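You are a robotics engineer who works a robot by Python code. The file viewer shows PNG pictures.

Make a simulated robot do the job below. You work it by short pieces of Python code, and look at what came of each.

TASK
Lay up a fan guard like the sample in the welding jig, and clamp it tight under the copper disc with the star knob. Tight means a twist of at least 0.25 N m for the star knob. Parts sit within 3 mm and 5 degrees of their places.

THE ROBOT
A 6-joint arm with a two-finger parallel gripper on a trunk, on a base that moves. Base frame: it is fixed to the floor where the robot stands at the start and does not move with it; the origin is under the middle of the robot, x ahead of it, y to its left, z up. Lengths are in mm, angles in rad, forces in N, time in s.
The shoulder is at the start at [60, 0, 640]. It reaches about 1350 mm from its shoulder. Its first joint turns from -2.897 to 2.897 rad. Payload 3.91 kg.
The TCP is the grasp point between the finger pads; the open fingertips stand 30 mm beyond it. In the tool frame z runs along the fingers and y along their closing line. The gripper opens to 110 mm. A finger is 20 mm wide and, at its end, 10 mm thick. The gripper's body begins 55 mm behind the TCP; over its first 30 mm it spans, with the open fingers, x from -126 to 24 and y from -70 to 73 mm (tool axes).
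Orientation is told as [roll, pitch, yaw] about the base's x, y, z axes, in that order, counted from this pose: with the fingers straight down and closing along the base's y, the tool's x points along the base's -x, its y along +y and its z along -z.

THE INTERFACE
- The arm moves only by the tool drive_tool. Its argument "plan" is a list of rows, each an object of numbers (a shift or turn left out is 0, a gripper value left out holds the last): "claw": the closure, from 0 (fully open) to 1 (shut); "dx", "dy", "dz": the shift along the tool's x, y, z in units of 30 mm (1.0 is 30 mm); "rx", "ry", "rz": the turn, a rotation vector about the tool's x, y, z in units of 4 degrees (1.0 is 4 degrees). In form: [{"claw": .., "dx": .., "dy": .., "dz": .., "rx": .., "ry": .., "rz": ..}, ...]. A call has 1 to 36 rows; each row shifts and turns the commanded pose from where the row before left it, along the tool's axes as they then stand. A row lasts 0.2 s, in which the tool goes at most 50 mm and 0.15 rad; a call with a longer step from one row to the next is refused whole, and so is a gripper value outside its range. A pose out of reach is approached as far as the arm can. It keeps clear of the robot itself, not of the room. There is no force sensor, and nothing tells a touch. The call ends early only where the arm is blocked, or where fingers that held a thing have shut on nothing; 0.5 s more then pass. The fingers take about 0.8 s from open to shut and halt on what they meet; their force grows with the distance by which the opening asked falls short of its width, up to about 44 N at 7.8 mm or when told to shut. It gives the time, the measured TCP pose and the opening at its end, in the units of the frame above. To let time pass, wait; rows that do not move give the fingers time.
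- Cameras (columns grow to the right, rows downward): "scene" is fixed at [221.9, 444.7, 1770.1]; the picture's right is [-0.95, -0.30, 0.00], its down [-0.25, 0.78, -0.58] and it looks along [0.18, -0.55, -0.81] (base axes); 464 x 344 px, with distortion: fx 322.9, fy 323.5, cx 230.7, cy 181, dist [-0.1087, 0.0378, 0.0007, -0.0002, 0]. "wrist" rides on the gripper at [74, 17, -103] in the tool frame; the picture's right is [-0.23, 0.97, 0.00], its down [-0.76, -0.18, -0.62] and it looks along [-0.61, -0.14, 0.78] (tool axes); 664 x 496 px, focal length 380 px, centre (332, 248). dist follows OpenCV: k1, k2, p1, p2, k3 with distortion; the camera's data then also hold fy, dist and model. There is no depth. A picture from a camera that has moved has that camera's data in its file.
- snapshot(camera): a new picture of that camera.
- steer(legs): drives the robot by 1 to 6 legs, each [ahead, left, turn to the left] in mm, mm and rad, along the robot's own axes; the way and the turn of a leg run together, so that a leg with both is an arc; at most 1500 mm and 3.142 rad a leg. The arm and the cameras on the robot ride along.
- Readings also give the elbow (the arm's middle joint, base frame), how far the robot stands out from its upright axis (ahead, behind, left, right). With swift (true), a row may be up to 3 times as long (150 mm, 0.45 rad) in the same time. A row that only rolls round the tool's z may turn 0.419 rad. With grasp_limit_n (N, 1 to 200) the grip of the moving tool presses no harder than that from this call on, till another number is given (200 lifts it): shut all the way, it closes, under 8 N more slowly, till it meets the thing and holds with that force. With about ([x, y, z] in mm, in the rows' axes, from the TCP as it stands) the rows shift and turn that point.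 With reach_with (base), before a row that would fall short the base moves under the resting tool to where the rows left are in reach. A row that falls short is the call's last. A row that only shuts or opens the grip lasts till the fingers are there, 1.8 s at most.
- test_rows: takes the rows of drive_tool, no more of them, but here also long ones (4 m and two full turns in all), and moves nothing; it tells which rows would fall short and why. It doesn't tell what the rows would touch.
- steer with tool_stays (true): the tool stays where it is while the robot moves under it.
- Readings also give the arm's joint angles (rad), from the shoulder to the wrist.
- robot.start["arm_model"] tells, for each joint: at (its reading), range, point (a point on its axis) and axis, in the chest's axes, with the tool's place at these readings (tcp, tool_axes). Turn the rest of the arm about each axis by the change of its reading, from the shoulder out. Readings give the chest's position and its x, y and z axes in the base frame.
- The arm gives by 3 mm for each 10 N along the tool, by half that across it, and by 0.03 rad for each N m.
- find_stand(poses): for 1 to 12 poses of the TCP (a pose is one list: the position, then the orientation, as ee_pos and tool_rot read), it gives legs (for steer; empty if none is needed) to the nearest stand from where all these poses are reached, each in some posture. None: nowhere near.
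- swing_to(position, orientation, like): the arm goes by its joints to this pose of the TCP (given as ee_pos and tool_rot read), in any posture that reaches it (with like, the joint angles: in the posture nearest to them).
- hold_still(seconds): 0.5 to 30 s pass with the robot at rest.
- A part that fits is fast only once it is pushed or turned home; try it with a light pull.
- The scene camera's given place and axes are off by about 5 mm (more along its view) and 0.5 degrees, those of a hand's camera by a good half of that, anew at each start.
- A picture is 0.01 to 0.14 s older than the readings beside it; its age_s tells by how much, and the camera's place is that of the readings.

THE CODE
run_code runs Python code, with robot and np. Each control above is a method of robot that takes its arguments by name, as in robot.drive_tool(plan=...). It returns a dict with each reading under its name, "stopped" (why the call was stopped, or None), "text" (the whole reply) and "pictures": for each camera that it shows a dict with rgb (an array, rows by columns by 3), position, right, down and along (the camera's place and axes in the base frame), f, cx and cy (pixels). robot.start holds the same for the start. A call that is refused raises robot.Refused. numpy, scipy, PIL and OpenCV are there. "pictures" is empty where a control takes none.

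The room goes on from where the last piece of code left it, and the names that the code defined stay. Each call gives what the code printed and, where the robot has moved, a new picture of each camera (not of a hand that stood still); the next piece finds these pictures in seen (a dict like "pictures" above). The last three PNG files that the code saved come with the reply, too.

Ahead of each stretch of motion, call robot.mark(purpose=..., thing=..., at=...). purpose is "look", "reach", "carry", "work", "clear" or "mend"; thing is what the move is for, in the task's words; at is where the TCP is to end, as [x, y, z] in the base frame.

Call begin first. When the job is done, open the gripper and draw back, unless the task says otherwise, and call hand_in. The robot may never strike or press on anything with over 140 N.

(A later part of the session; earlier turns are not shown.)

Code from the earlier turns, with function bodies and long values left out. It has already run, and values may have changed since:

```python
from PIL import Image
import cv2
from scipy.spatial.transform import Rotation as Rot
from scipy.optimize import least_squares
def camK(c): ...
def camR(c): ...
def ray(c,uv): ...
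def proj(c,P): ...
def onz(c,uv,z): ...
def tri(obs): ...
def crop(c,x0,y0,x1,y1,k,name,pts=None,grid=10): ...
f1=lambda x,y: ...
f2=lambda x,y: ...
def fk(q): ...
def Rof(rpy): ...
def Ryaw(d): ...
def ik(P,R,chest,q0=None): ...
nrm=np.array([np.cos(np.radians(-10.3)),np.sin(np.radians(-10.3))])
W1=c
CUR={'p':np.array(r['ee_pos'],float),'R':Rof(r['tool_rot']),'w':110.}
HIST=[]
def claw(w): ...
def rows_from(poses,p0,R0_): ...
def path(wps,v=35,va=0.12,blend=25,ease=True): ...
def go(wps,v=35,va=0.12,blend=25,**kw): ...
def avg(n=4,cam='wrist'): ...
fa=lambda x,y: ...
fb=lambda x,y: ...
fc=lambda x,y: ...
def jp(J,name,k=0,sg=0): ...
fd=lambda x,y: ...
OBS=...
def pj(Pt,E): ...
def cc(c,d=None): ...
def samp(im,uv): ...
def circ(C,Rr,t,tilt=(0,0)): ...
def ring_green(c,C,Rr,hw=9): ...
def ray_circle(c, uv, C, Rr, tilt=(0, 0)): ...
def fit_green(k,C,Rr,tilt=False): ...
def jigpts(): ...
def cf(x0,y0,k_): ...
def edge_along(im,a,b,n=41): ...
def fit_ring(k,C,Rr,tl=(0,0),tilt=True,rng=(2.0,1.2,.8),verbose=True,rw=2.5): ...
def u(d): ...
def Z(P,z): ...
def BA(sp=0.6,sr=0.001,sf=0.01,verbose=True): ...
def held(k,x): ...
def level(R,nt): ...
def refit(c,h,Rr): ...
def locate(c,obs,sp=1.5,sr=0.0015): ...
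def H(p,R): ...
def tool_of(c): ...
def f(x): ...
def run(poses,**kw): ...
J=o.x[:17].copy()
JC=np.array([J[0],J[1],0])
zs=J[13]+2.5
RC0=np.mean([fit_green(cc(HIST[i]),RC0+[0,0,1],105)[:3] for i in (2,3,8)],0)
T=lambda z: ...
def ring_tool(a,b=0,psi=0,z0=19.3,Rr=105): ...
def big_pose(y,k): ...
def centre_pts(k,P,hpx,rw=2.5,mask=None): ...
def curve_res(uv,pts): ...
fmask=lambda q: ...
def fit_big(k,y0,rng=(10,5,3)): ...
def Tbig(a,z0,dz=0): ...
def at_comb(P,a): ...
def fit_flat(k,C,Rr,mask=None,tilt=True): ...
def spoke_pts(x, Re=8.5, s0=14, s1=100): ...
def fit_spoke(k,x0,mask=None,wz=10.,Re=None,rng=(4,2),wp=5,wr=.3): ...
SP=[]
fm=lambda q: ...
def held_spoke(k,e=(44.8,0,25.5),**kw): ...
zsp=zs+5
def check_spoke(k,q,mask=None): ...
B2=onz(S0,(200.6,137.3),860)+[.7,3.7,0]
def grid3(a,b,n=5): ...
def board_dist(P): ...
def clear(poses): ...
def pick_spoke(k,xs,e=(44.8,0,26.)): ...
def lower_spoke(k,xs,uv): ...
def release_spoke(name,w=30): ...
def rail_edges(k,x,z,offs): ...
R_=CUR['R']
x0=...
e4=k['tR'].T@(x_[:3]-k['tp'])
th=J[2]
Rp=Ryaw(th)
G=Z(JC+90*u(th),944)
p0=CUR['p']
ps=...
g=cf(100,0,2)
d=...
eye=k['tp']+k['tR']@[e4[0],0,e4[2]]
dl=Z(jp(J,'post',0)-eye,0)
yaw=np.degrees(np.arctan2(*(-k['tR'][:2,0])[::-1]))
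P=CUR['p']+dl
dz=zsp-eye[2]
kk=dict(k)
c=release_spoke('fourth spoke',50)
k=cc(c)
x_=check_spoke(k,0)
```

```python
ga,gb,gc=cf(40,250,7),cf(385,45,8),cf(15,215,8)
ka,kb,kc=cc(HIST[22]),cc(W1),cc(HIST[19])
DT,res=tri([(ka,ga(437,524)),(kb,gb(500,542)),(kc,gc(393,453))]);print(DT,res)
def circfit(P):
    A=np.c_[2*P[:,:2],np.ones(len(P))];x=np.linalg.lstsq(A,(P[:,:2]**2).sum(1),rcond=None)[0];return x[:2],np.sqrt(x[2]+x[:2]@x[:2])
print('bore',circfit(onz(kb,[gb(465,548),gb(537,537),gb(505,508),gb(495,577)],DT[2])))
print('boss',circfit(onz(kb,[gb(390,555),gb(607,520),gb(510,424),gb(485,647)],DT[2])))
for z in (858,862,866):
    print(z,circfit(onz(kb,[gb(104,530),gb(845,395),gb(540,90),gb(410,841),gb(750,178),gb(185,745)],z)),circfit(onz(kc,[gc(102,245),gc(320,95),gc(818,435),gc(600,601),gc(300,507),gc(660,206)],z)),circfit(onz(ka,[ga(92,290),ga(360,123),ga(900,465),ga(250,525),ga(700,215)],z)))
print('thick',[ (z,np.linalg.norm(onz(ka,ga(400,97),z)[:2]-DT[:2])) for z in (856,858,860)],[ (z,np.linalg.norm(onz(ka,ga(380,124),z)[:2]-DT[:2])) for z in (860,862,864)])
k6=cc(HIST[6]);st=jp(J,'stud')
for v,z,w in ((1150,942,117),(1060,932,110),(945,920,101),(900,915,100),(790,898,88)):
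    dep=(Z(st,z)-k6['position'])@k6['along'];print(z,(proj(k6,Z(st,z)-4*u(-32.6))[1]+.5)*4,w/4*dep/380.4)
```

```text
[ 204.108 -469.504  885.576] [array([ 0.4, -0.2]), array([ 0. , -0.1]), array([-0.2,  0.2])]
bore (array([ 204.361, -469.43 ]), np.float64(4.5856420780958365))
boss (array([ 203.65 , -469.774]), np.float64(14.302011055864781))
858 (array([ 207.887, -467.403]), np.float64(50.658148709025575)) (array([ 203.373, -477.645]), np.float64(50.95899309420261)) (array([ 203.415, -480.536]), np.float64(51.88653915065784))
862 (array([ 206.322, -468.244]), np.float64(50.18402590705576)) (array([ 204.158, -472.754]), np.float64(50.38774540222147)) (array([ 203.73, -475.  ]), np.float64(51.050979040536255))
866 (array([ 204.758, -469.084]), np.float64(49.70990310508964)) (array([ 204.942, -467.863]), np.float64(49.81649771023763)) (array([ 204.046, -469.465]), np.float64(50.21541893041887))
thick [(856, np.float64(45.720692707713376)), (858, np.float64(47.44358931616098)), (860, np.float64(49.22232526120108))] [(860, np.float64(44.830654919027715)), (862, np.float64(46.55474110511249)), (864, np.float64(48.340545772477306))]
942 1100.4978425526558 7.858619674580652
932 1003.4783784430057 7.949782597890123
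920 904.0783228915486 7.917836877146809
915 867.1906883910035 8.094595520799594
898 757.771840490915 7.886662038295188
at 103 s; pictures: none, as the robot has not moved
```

```python
G=Z(DT,899.5)
ps=path([(Z(G+[25,40,0],975),Ryaw(-30),None),(Z(G,940),Ryaw(-32.6),None),(Z(G,918),None,None)],v=38,blend=15,va=.125)
assert clear(ps)>20
robot.mark(purpose='reach',thing='copper disc',at=G.tolist())
c=run(ps);c['rgb']=avg(3);k=cc(c)
def disc_curves(x,Rd=50,hb=19.8,rb=4.55):
    t=np.radians(np.arange(0,360,2.));Rt=Rot.from_rotvec([x[3],x[4],0])
    return Rt.apply(np.c_[Rd*np.cos(t),Rd*np.sin(t),0*t-hb])+x[:3],Rt.apply(np.c_[rb*np.cos(t),rb*np.sin(t),0*t])[::3]+x[:3]
def edges2(k,P,h_,mask=None,ch=None):
    uv=proj(k,P);tg=np.gradient(uv,axis=0);tg/=np.linalg.norm(tg,axis=1)[:,None];n=tg[:,::-1]*[1,-1]
    im=k['rgb'] if ch is None else np.dstack([k['rgb'][...,ch]]*3)
    q,ok=edge_along(im,uv-n*h_,uv+n*h_)
    if mask is not None: ok&=~mask(q)
    return q[ok]
def fit_disc(k,C,mask,Rd=50,wt=300,rng=(8,4,2)):
    x=np.r_[C,0,0,19.8,4.55]
    for h_ in rng:
        a,b=disc_curves(x,Rd,x[5],x[6]);qa=edges2(k,a,h_,mask,0);qb=edges2(k,b,min(h_,5),None,0)
        def f(x):
            a,b=disc_curves(x,Rd,x[5],x[6]);return np.r_[curve_res(proj(k,a),qa),curve_res(proj(k,b),qb),x[3:5]*wt,(x[5]-19.8)*2]
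        o_=least_squares(f,x,loss='soft_l1',f_scale=.4,x_scale=[1,1,1,.01,.01,1,1]);x=o_.x
    print('disc',x[:3].round(2),np.degrees(x[3:5]).round(2),x[5:].round(2),len(qa),len(qb),np.median(abs(o_.fun)).round(2),'in tool',(k['tR'].T@(x[:3]-k['tp'])).round(2));return x
xd=fit_disc(k,DT,lambda q:((q[:,0]<285)&(q[:,1]>170))|((q[:,0]>392)&(q[:,1]>135)))
crop(k,160,0,500,320,4,'a.png',proj(k,np.vstack(disc_curves(xd,50,*xd[5:]))[::2]),grid=20)
```

```text
13 rows; hand 69.0 arm 154.0 q7 -0.44 -0.08
45 stop None t 106.6 cmd [ 204.1 -469.5  918. ] err [-0.9  0.5 -0.6] rot err mrad [ 5.  3. -3.] w 50.2 q [1.016, -0.054, 0.0, 1.911, 0.002, 1.288, -0.443]
disc [ 204.28 -469.77  885.05] [-0.01 -0.  ] [19.87  4.4 ] 118 60 0.19 in tool [-1.48 -0.22 32.35]
at 107 s; pictures: scene, wrist, a.png
```

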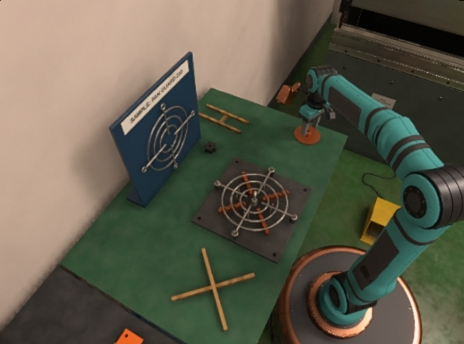

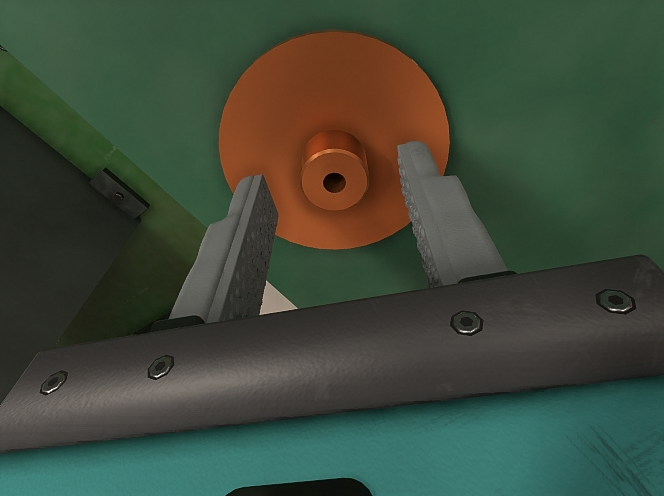

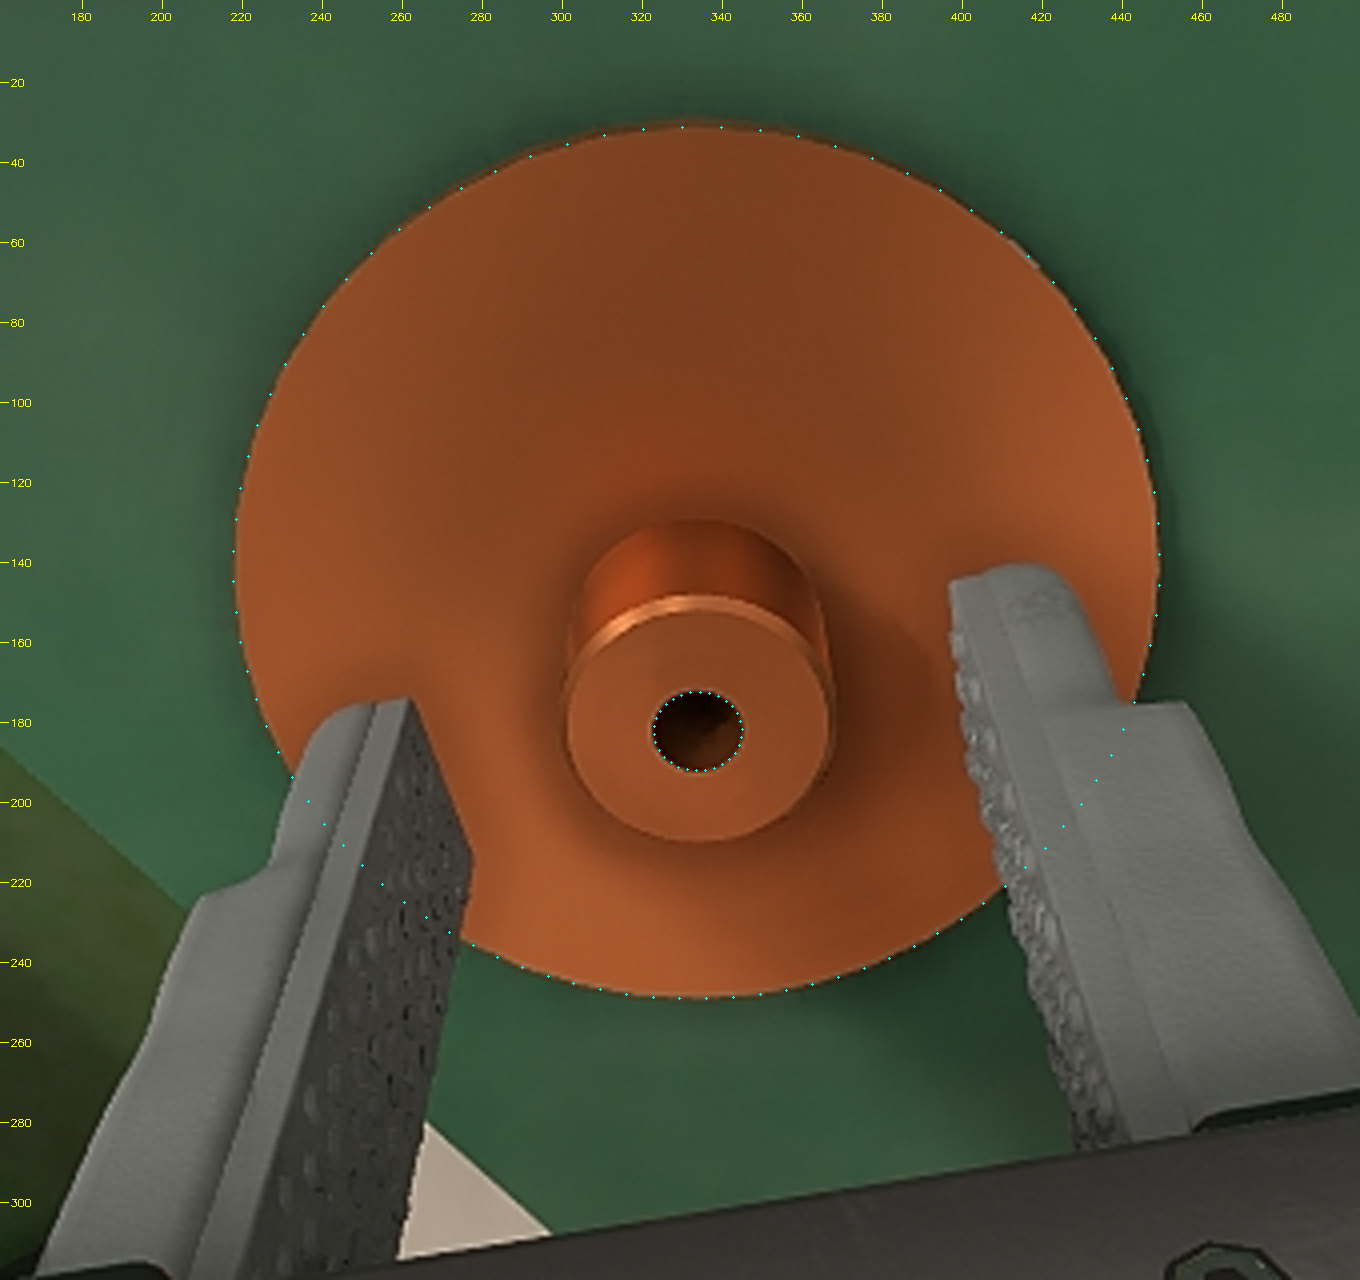

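```python
P=CUR['p']+CUR['R']@[-1.4,-.2,19.2];R_=CUR['R']
c=run(path([(P,R_,40)],v=11)+[(P,R_,None),(P,R_,0)]);assert 23<c['w']<30
robot.mark(purpose='carry',thing='copper disc',at=Z(JC,938).tolist())
p0=CUR['p'];G=Z(JC,988)
ps=path([(Z(p0,935),None,None),(Z(p0+(G-p0)*.35,1000),None,None),(Z(p0+(G-p0)*.97,1008),None,None),(G,None,None)],v=32,blend=14)
c=run(ps);c['rgb']=avg(4);k=cc(c)
dmask=lambda q:(q[:,0]>225)&(q[:,0]<450)&(q[:,1]>150)
xd=fit_disc(k,k['tp']+k['tR']@[0,0,13],dmask,wt=10)
crop(k,0,0,340,330,4,'a.png',proj(k,jigpts()),grid=20);crop(k,324,0,664,330,4,'b.png',proj(k,jigpts()),grid=20)
```

```text
46 stop None t 108.2 cmd [ 205.2 -470.4  898.8] err [-0.2  2.1 -0.4] rot err mrad [-1.  3. -5.] w 26.8 q [1.011, -0.049, 0.0, 1.939, -0.002, 1.248, -0.438]
47 stop None t 112.6 cmd [ 316.9 -101.   988. ] err [1.1 0.5 0.1] rot err mrad [-2.  6. -5.] w 26.8 q [0.243, -0.297, 0.0, 1.997, -0.002, 1.443, 0.33]
disc [316.83 -99.43 976.85] [-2.14 -2.06] [22.52  4.3 ] 97 60 0.22 in tool [ 1.47  0.31 11.23]
at 113 s; pictures: scene, wrist, a.png, b.png
```

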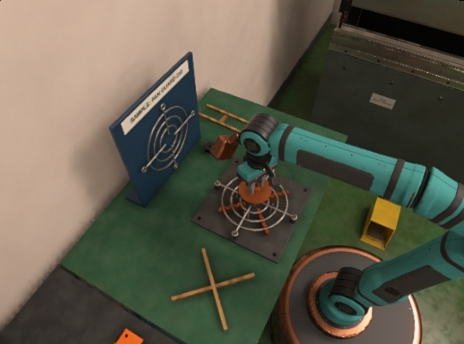

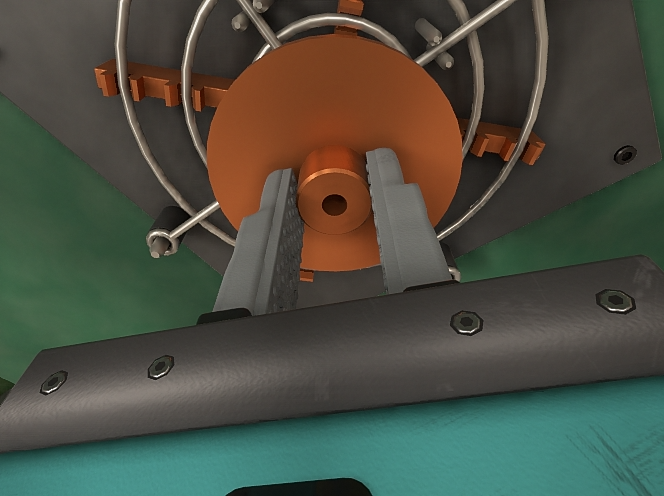

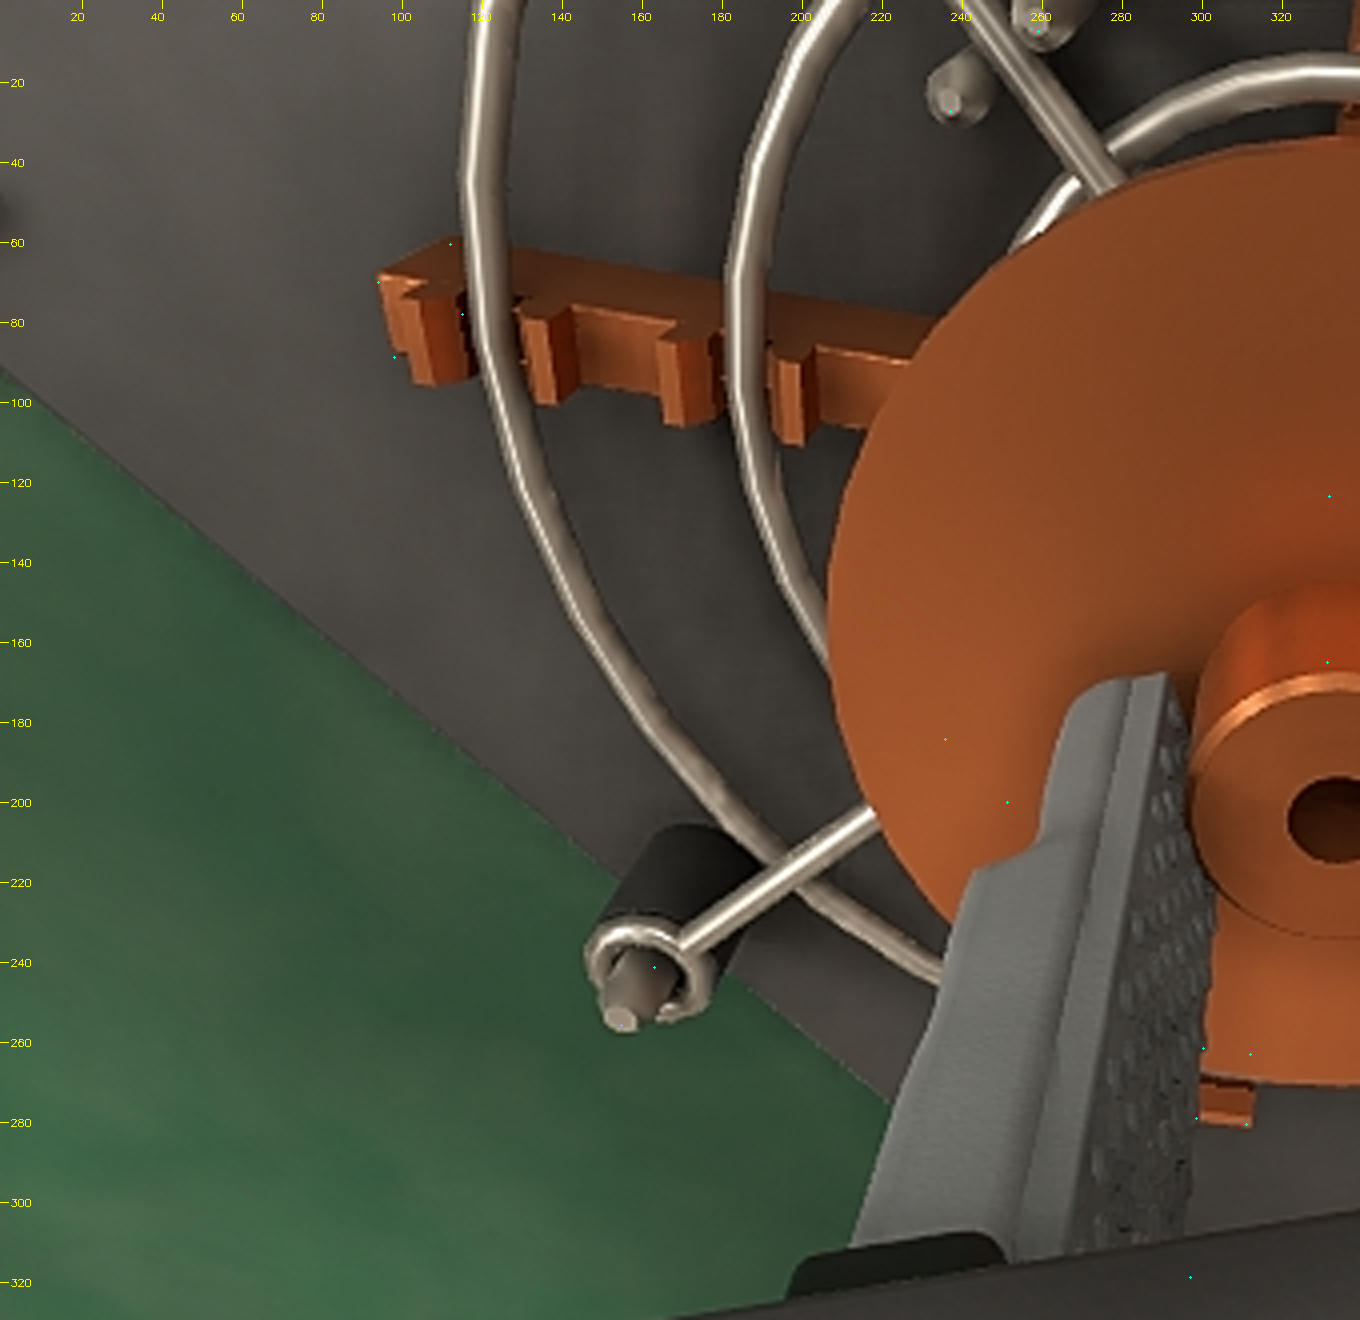

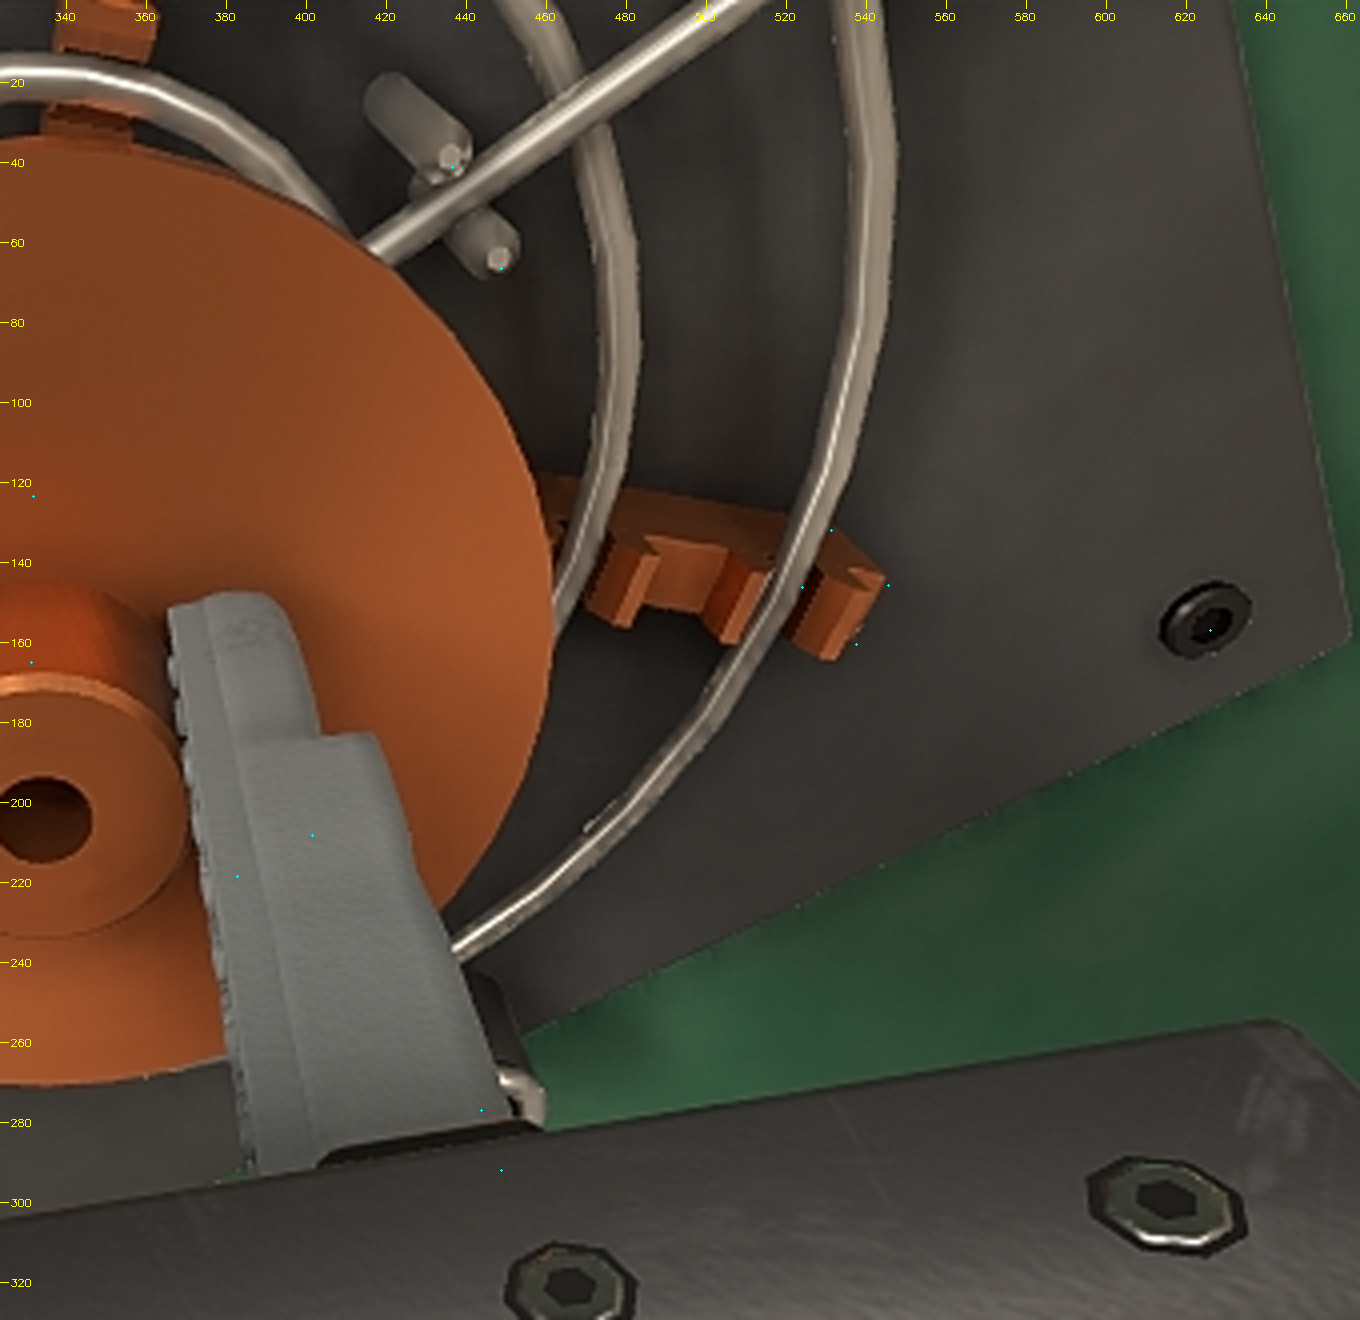

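```python
ga,gb=cf(0,0,4),cf(324,0,4)
OBS[47]=[(('g',2,1),ga(949,102)),(('g',2,-1),ga(1037,22)),(('g',1,1),gb(449,157)),(('g',1,-1),gb(498,258)),(('post',3),ga(620,1020)),(('scr',0),gb(1208,622)),(('ct',2,-1),ga(377,272)),(('ct',0,1),gb(886,575)),(('cb',2,-1),ga(449,236)),(('ct',3,1),ga(1251,1127))]
d=locate(c,OBS[47]);k=cc(c,d)
dmask=lambda q:((q[:,0]>232)&(q[:,0]<304)&(q[:,1]>165))|((q[:,0]>376)&(q[:,0]<440)&(q[:,1]>150))
def fit_disc(k,C,mask,Rd=50,wt=300,rng=(6,3,2),tl0=(0,0)):
    x=np.r_[C,tl0,19.9,4.4]
    for h_ in rng:
        a,b=disc_curves(x,Rd,x[5],x[6]);qa=edges2(k,a,h_,mask);qb=edges2(k,b,min(h_,5),None,0)
        def f(x):
            a,b=disc_curves(x,Rd,x[5],x[6]);return np.r_[curve_res(proj(k,a),qa),curve_res(proj(k,b),qb),np.tile(np.r_[(x[3:5]-tl0)*wt,(x[5]-19.9)*2],20)]
        o_=least_squares(f,x,loss='cauchy',f_scale=.4,x_scale=[1,1,1,.01,.01,1,1]);x=o_.x
    print('disc',x[:3].round(2),np.degrees(x[3:5]).round(2),x[5:].round(2),len(qa),len(qb),np.median(abs(o_.fun)).round(2),'in tool',(k['tR'].T@(x[:3]-k['tp'])).round(2));return x
k46=cc(HIST[46]);x46=fit_disc(k46,k46['tp']+k46['tR']@[0,0,13],dmask)
n=k['tR']@k46['tR'].T@[0,0,1]
xd=fit_disc(k,k['tp']+k['tR']@[0,0,13],dmask,wt=300,tl0=(-n[1],n[0]))
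xd2=fit_disc(k,k['tp']+k['tR']@[0,0,13],dmask,wt=10)
for Rr in (75,105): fit_flat(k,Z(JC,zs),Rr,mask=lambda q:np.hypot(q[:,0]-334,q[:,1]-152)<135)
print(k['tp'],JC,k['tp']+k['tR']@[0,0,38],Rot.from_matrix(k['tR']@CUR['R'].T).as_rotvec())
```

```text
pose corr [ 0.697 -0.688  0.686] [ 2.645  0.963 -0.93 ] res [ 0.1 -0.1 -0.2 -0.2  0.3 -0.1  0.4 -0.  -0.  -0.   0.2  0.1  0.   0.8  0.2  0.5 -0.   0.5 -1.4 -1.7]
disc [ 204.95 -468.33  884.82] [-0. -0.] [19.9   4.41] 132 60 0.11 in tool [ 0.03  0.03 13.56]
disc [ 318.54 -101.09  975.25] [0.12 0.23] [19.91  4.45] 115 60 0.11 in tool [ 0.05  0.04 13.51]
disc [ 318.5  -101.08  975.28] [0.11 0.12] [19.93  4.45] 113 60 0.12 in tool [ 0.09  0.02 13.48]
ring 75 [ 316.8 -100.6  892.3] tilt [-0.32  0.18] 101 0.19
ring 105 [ 316.7 -101.   892.2] tilt [-0.24  0.19] 153 0.29
[ 318.654 -101.156  988.757] [ 316.882 -101.01     0.   ] [ 318.405 -101.126  950.758] [ 0.001  0.007 -0.006]
at 113 s; pictures: none, as the robot has not moved
```

```python
def track(c0,d0,obs,c1,win=9,srch=7):
    k0=cc(c0,d0);k1=cc(c1);out=[]
    for key,uv in obs:
        Pw=jp(J,*key);P0=onz(k0,uv,Pw[2]);p1=proj(k1,P0)
        if not(win+2<p1[0]<661-win and win<p1[1]<340-.155*p1[0]): continue
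        gx,gy=np.meshgrid(np.arange(-win,win+.1,.25),np.arange(-win,win+.1,.25))
        src=proj(k0,onz(k1,np.c_[gx.ravel(),gy.ravel()]+p1,Pw[2])).reshape(*gx.shape,2)
        T_=samp(c0['rgb'],src).astype(np.float32)
        gx,gy=np.meshgrid(*[np.arange(-win-srch,win+srch+.1,.25)]*2)
        I=samp(c1['rgb'],np.dstack([gx,gy])+p1).astype(np.float32)
        m=cv2.matchTemplate(I,T_,cv2.TM_CCOEFF_NORMED);_,mx,_,loc=cv2.minMaxLoc(m)
        if mx>.8: out.append((key,p1+np.array(loc)*.25-srch))
    return out
d47=d
P=CUR['p']+[-1.7,.1,0];Rp=Rot.from_rotvec([0,-.003,0]).as_matrix()@CUR['R']
c=run([(P+[0,0,-2.5],Rp,None),(P+[0,0,-5.2],Rp,None)]);c['rgb']=avg(3)
ob=track(HIST[47],d47,OBS[47],c);d=locate(c,ob);k=cc(c,d);print(len(ob),k['tp']+k['tR']@[0.05,0,38.5]-jp(J,'stud'))
```

```text
48 stop None t 113.3 cmd [ 315.2 -100.9  982.8] err [1.1 0.5 1.2] rot err mrad [ 2. -1. -4.] w 26.8 q [0.246, -0.304, 0.0, 2.011, 0.003, 1.429, 0.326]
pose corr [-0.313 -0.944  0.102] [ 3.255  3.428 -2.176] res [ 0.4  0.3 -0.3 -0.2  0.2  0.2  0.5 -0.2  0.2  0.4  0.1 -0.1  0.2  1.2  0.3  0.5 -0.5 -0.7 -1.6 -2. ]
10 [-0.929 -0.135  1.664]
at 113 s; pictures: scene, wrist
```

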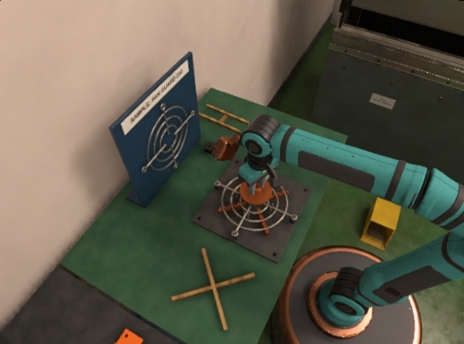

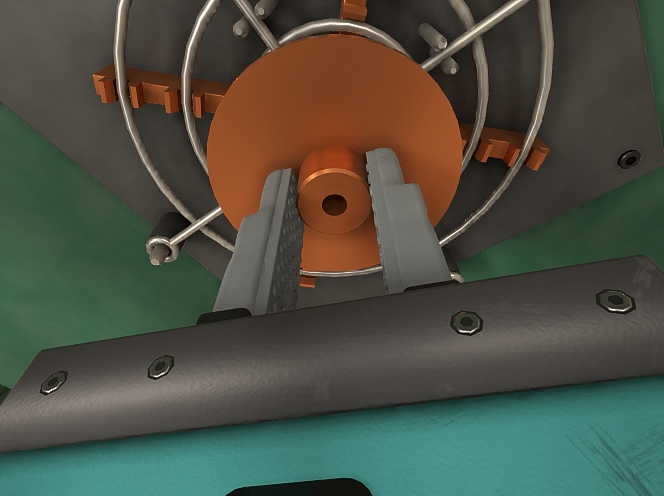

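```python
P=CUR['p']+[.65,.1,0]
c=run([(P+[0,0,-z],Rp,None) for z in (1,3,6,10)]);c['rgb']=avg(3)
ob=track(HIST[47],d47,OBS[47][:-1],c);d=locate(c,ob);k=cc(c,d);print(len(ob),k['tp']+k['tR']@[0.05,0,38.5]-jp(J,'stud'))
xd=fit_disc(k,k['tp']+k['tR']@[0,0,13.5],dmask,wt=10,rng=(3,2))
```

```text
49 stop None t 114.4 cmd [ 315.8 -100.8  972.8] err [1.3 0.6 2. ] rot err mrad [ 1. -1. -5.] w 26.8 q [0.246, -0.302, 0.0, 2.026, 0.003, 1.41, 0.326]
pose corr [-0.618 -0.83  -0.683] [ 0.553 -0.324 -0.085] res [-0.1 -0.4 -0.4 -0.2  0.4  0.3  0.2 -0.  -0.1 -0.6 -0.2 -0.2 -0.3  0.2 -0.1  0.2  0.6  0.6]
9 [-0.227  0.02  -8.395]
disc [ 316.57 -101.02  960.5 ] [ 0.13 -0.46] [19.92  4.45] 114 60 0.13 in tool [ 0.02  0.02 13.56]
at 114 s; pictures: scene, wrist
```

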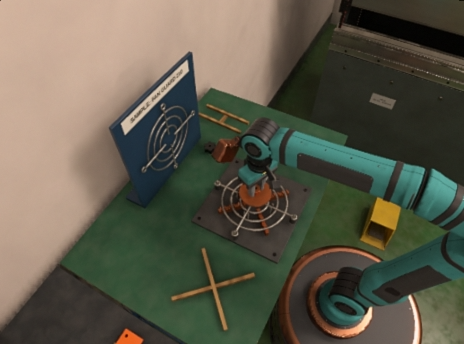

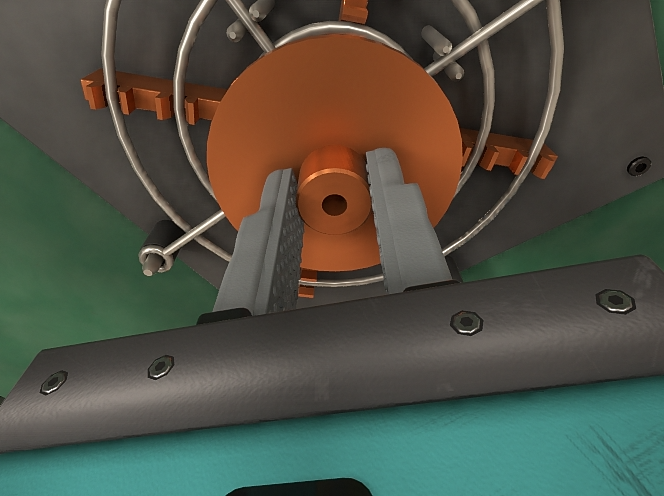

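```python
P=CUR['p']+[.15,0,0]
c=run([(P+[0,0,-z],Rp,None) for z in (4,10,17,24,30,34,36)]);c['rgb']=avg(3)
ob=track(HIST[47],d47,OBS[47][:-1],c);d=locate(c,ob);k=cc(c,d)
xd=fit_disc(k,k['tp']+k['tR']@[0,0,13.5],dmask,wt=10,rng=(3,2))
crop(k,250,130,420,300,6,'a.png',proj(k,jigpts()))
```

```text
50 stop None t 116.1 cmd [ 316.  -100.8  936.8] err [0.  0.7 2.8] rot err mrad [ 0.  0. -5.] w 26.8 q [0.244, -0.295, 0.0, 2.087, 0.002, 1.344, 0.328]
pose corr [ 0.588 -0.596 -1.176] [ 0.267  0.987 -0.495] res [-0.  -0.2 -0.3 -0.3  0.9 -0.1  0.1 -0.5  0.   0.7 -0.7  0.3]
disc [ 316.8  -100.47  924.84] [-0.28 -0.04] [19.92  4.11] 114 48 0.2 in tool [ 0.    0.3  13.57]
at 116 s; pictures: scene, wrist, a.png
```

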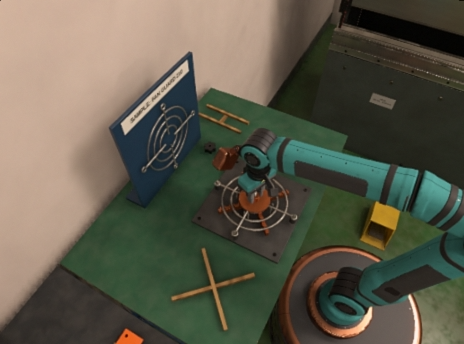

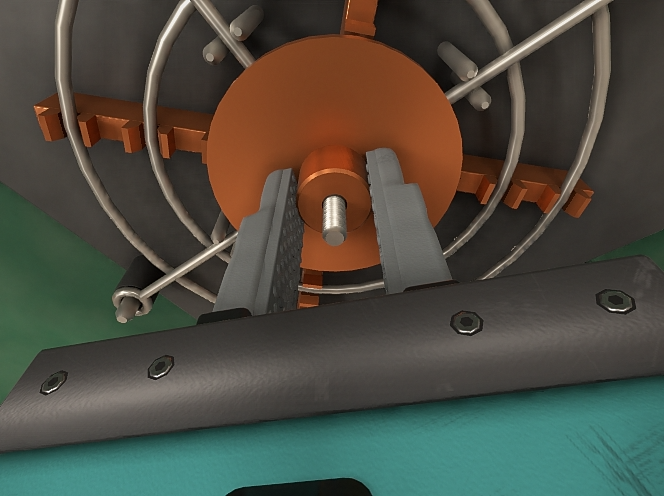

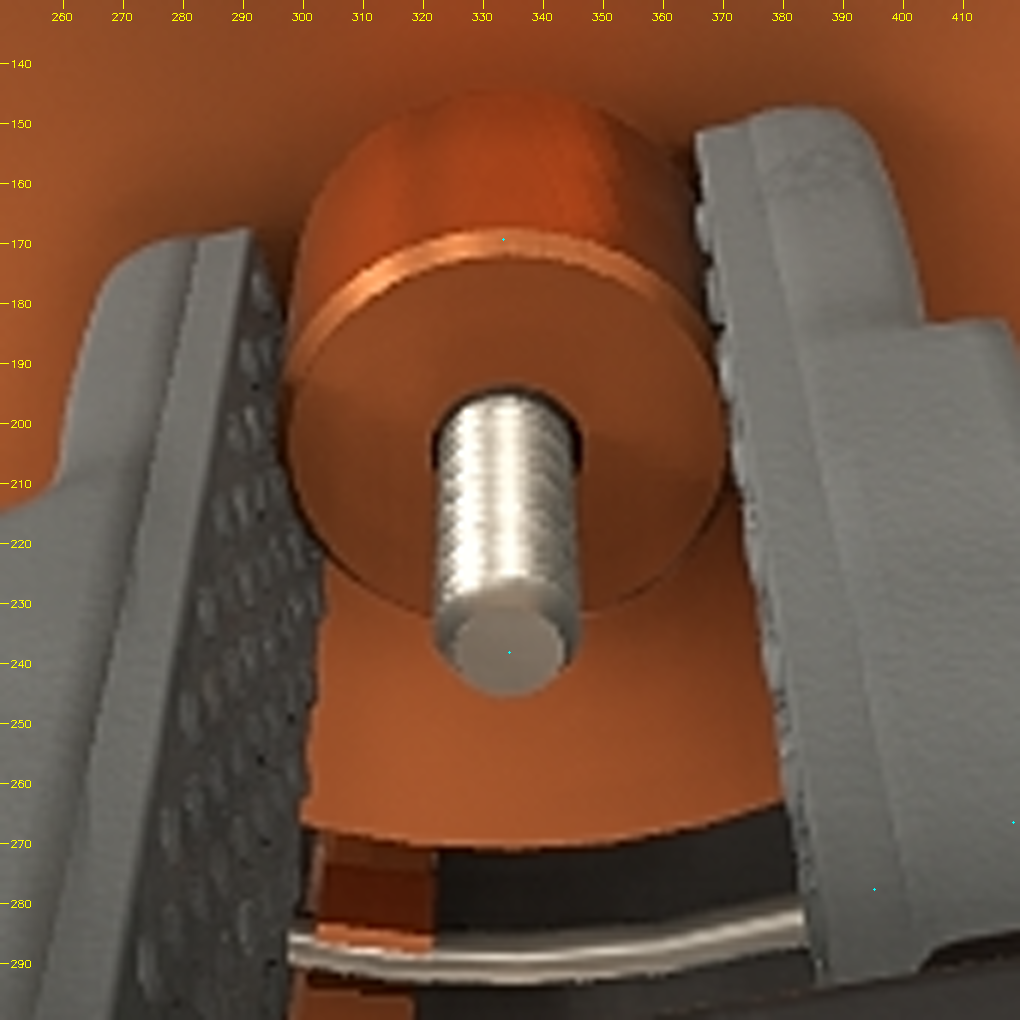

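```python
robot.mark(purpose='clear',thing='copper disc',at=Z(CUR['p'],995).tolist())
p0=CUR['p'].copy();R_=CUR['R'];CUR['w']=50
c=run([(p0,R_,50)]+path([(Z(p0,995),None,70)],v=28,blend=5));c['rgb']=avg(3);Image.fromarray(c['rgb']).save('a.png')
robot.mark(purpose='reach',thing='star knob',at=[520,-279,900])
ps=path([((425,-215,995),Ryaw(-92),100),((485,-268,972),Ryaw(-100.8),110)],v=32,blend=15,va=.13)
assert clear(ps)>15
c=run(ps);c['rgb']=avg(4);k=cc(c)
crop(k,340,20,520,200,6,'b.png')
```

```text
51 stop None t 117.8 cmd [ 316.  -100.8  995. ] err [ 0.5 -0.1  1.2] rot err mrad [-1.  3. -5.] w 69.6 q [0.246, -0.3, 0.0, 1.986, 0.0, 1.456, 0.328]
12 rows; hand 23.0 arm 42.0 q7 0.38 1.32
52 stop None t 121.4 cmd [ 485. -268.  972.] err [ 0.3 -2.   0. ] rot err mrad [1. 2. 2.] w 108.8 q [0.44, 0.066, 0.0, 1.677, 0.0, 1.396, 1.318]
at 121 s; pictures: scene, wrist, a.png, b.png
```

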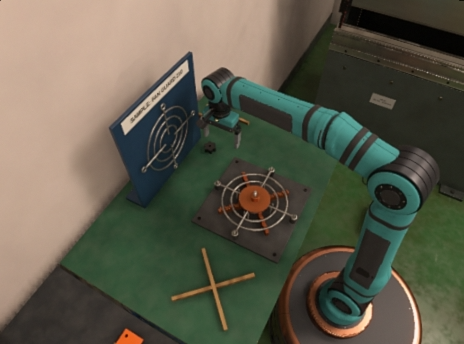

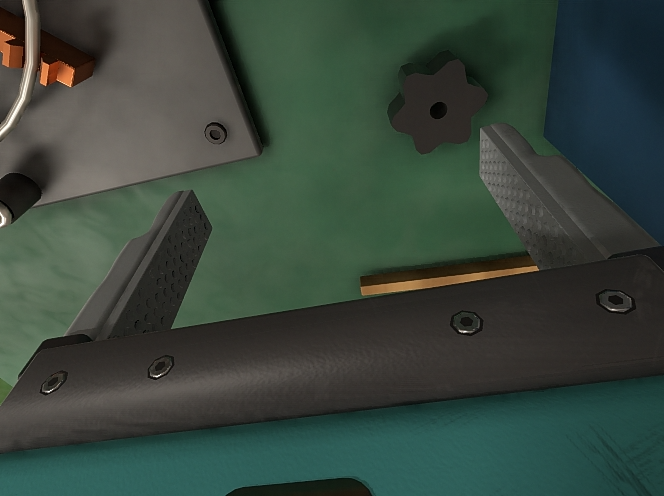

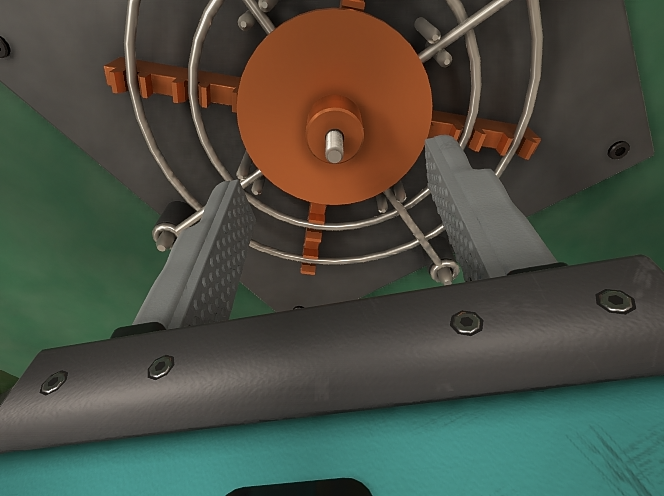

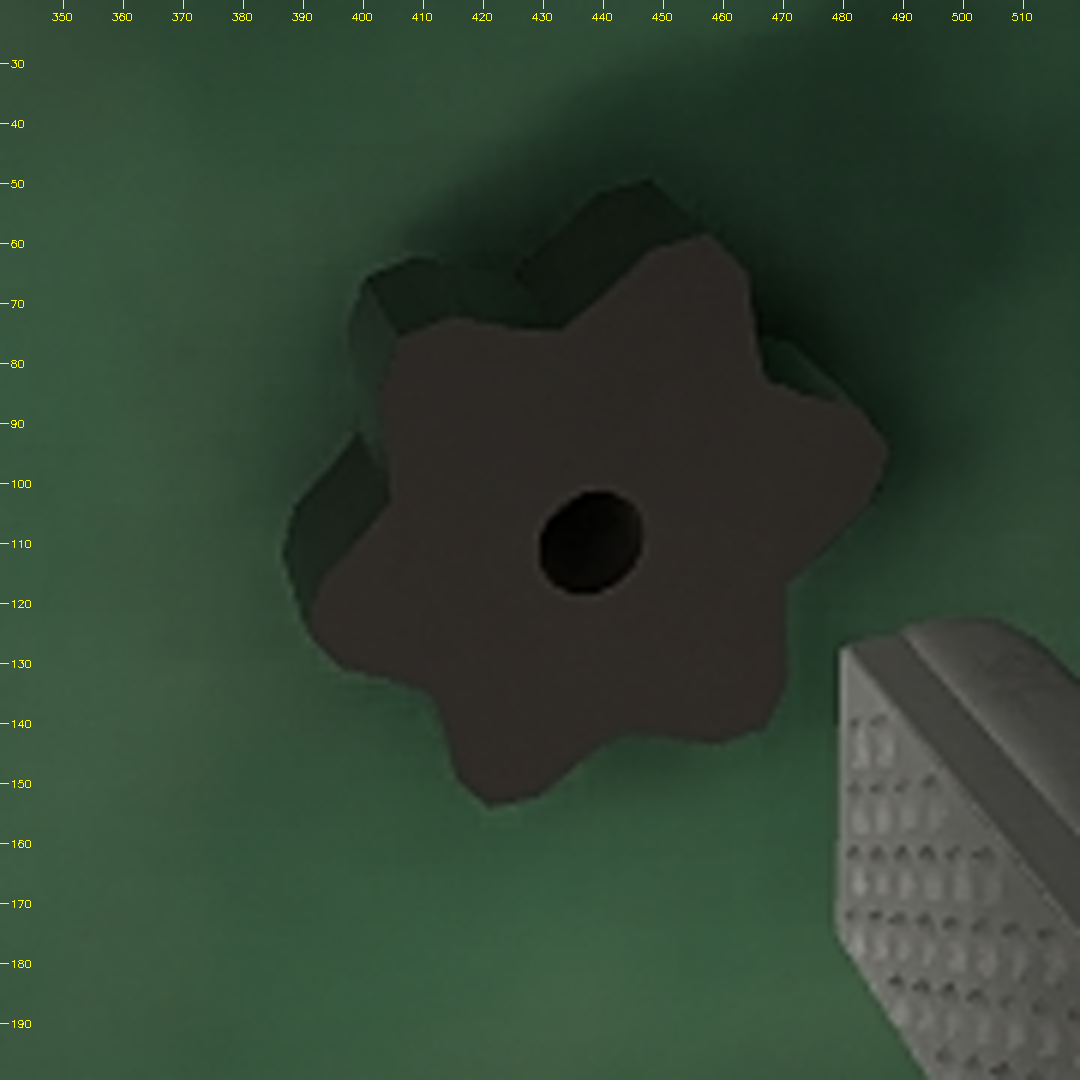

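```python
g=cf(340,20,6)
Sn=dict(robot.snapshot(camera='scene')['pictures']['scene']);Sn['rgb']=avg(8,'scene')
# correct the scene camera with known points
kn=[(jp(J,'scr',3),f2(461,131)),(jp(J,'scr',2),f2(872,299)),(jp(J,'scr',1),f2(687,686)),(jp(J,'scr',0),f2(235,469)),(Z(SP[0],875.5),f1(925,641)),(Z(SP[1],875.5),f1(853,602)),(Z(SP[2],875.5),f1(778,575)),(Z(RC0,873.5),f2(322,880))]
def scam(x):
    Sx=dict(Sn);Rx=Rot.from_rotvec(x[3:]).as_matrix();Sx['position']=Sn['position']+x[:3]
    for a in('right','down','along'): Sx[a]=Rx@Sn[a]
    return Sx
o_=least_squares(lambda x:np.r_[((proj(scam(x),[p for p,_ in kn])-np.array([q for _,q in kn]))/.25).ravel(),x[:3]/5,x[3:]/.01],np.zeros(6),x_scale='jac');SC=scam(o_.x);print(o_.x,o_.fun.round(1))
d=locate(c,[(('scr',3),(214.5,132))],sp=.7,sr=.001);k=cc(c,d)
gs=cf(170,40,9)
KT,res=tri([(k,g(591,543)),(SC,gs(358,953))]);print(KT,res)
tipsK=onz(k,[g(707,233),g(889,452),g(765,729),g(490,808),g(311,628),g(400,337)],KT[2]);print(circfit(tipsK),np.degrees(np.arctan2(*(tipsK-KT)[:,1::-1].T)))
val=onz(k,[g(566,328),g(766,380),g(787,582),g(620,735),g(431,692),g(391,497)],KT[2]);print(circfit(val))
sh=onz(k,[g(650,252),g(748,272)],KT[2])-KT;print(np.hypot(sh[:,0],sh[:,1]),np.degrees(np.arctan2(sh[:,1],sh[:,0])))
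print('hole',circfit(onz(k,[g(539,552),g(643,535),g(598,491),g(585,595)],KT[2])))
for dz in (10,12,14,16): print(dz,(proj(k,tipsK[[0,5]]-[0,0,dz])-[340,20]+.5)*6)
bb=onz(k,[(544,137),(557.5,2)],860);print(bb,bb[:,:2]@nrm,KT[:2]@nrm,B2)
crop(SC,195,135,225,160,30,'a.png',proj(SC,tipsK))
crop(k,500,0,664,280,4,'b.png')
crop(SC,170,60,260,160,10,'c.png',proj(SC,np.array([[x_,y_,z_] for x_ in(-35,24) for y_ in (-73,73) for z_ in(-55,-110)]+[[98,37,-115],[98,0,-115]])@k['tR'].T+k['tp']))
```

```text
[-2.009  0.624  0.409  0.001  0.001  0.004] [ 1.2 -0.6  0.2  0.8  0.1 -0.1  1.1  0.1 -1.3 -1.1 -0.8  1.2  0.1 -0.2 -0.8 -0.1 -0.4  0.1  0.1  0.1  0.1  0.4]
pose corr [-0.764 -0.066  0.363] [0.    0.203 0.038] res [-0.1  0.1]
[ 535.999 -283.764  882.754] [array([ 0.8, -0.9]), array([ 0.1, -0. ])]
(array([ 535.675, -284.159]), np.float64(24.14696854510446)) [  55.597   -6.599  -66.69  -125.716  175.005  115.68 ]
(array([ 535.52 , -284.085]), np.float64(17.51592396128836))
[21.916 22.071] [65.578 44.58 ]
hole (array([ 535.515, -284.135]), np.float64(4.299809498335339))
10 [[675.585 203.583]
 [382.094 304.036]]
12 [[669.524 197.902]
 [378.594 297.672]]
14 [[663.565 192.315]
 [375.152 291.413]]
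16 [[657.704 186.821]
 [371.764 285.254]]
[[ 591.34  -334.036  860.   ]
 [ 602.474 -265.974  860.   ]] [641.537 640.321] 578.0989495376664 [ 591.603 -330.705  860.   ]
at 121 s; pictures: a.png, b.png, c.png
```

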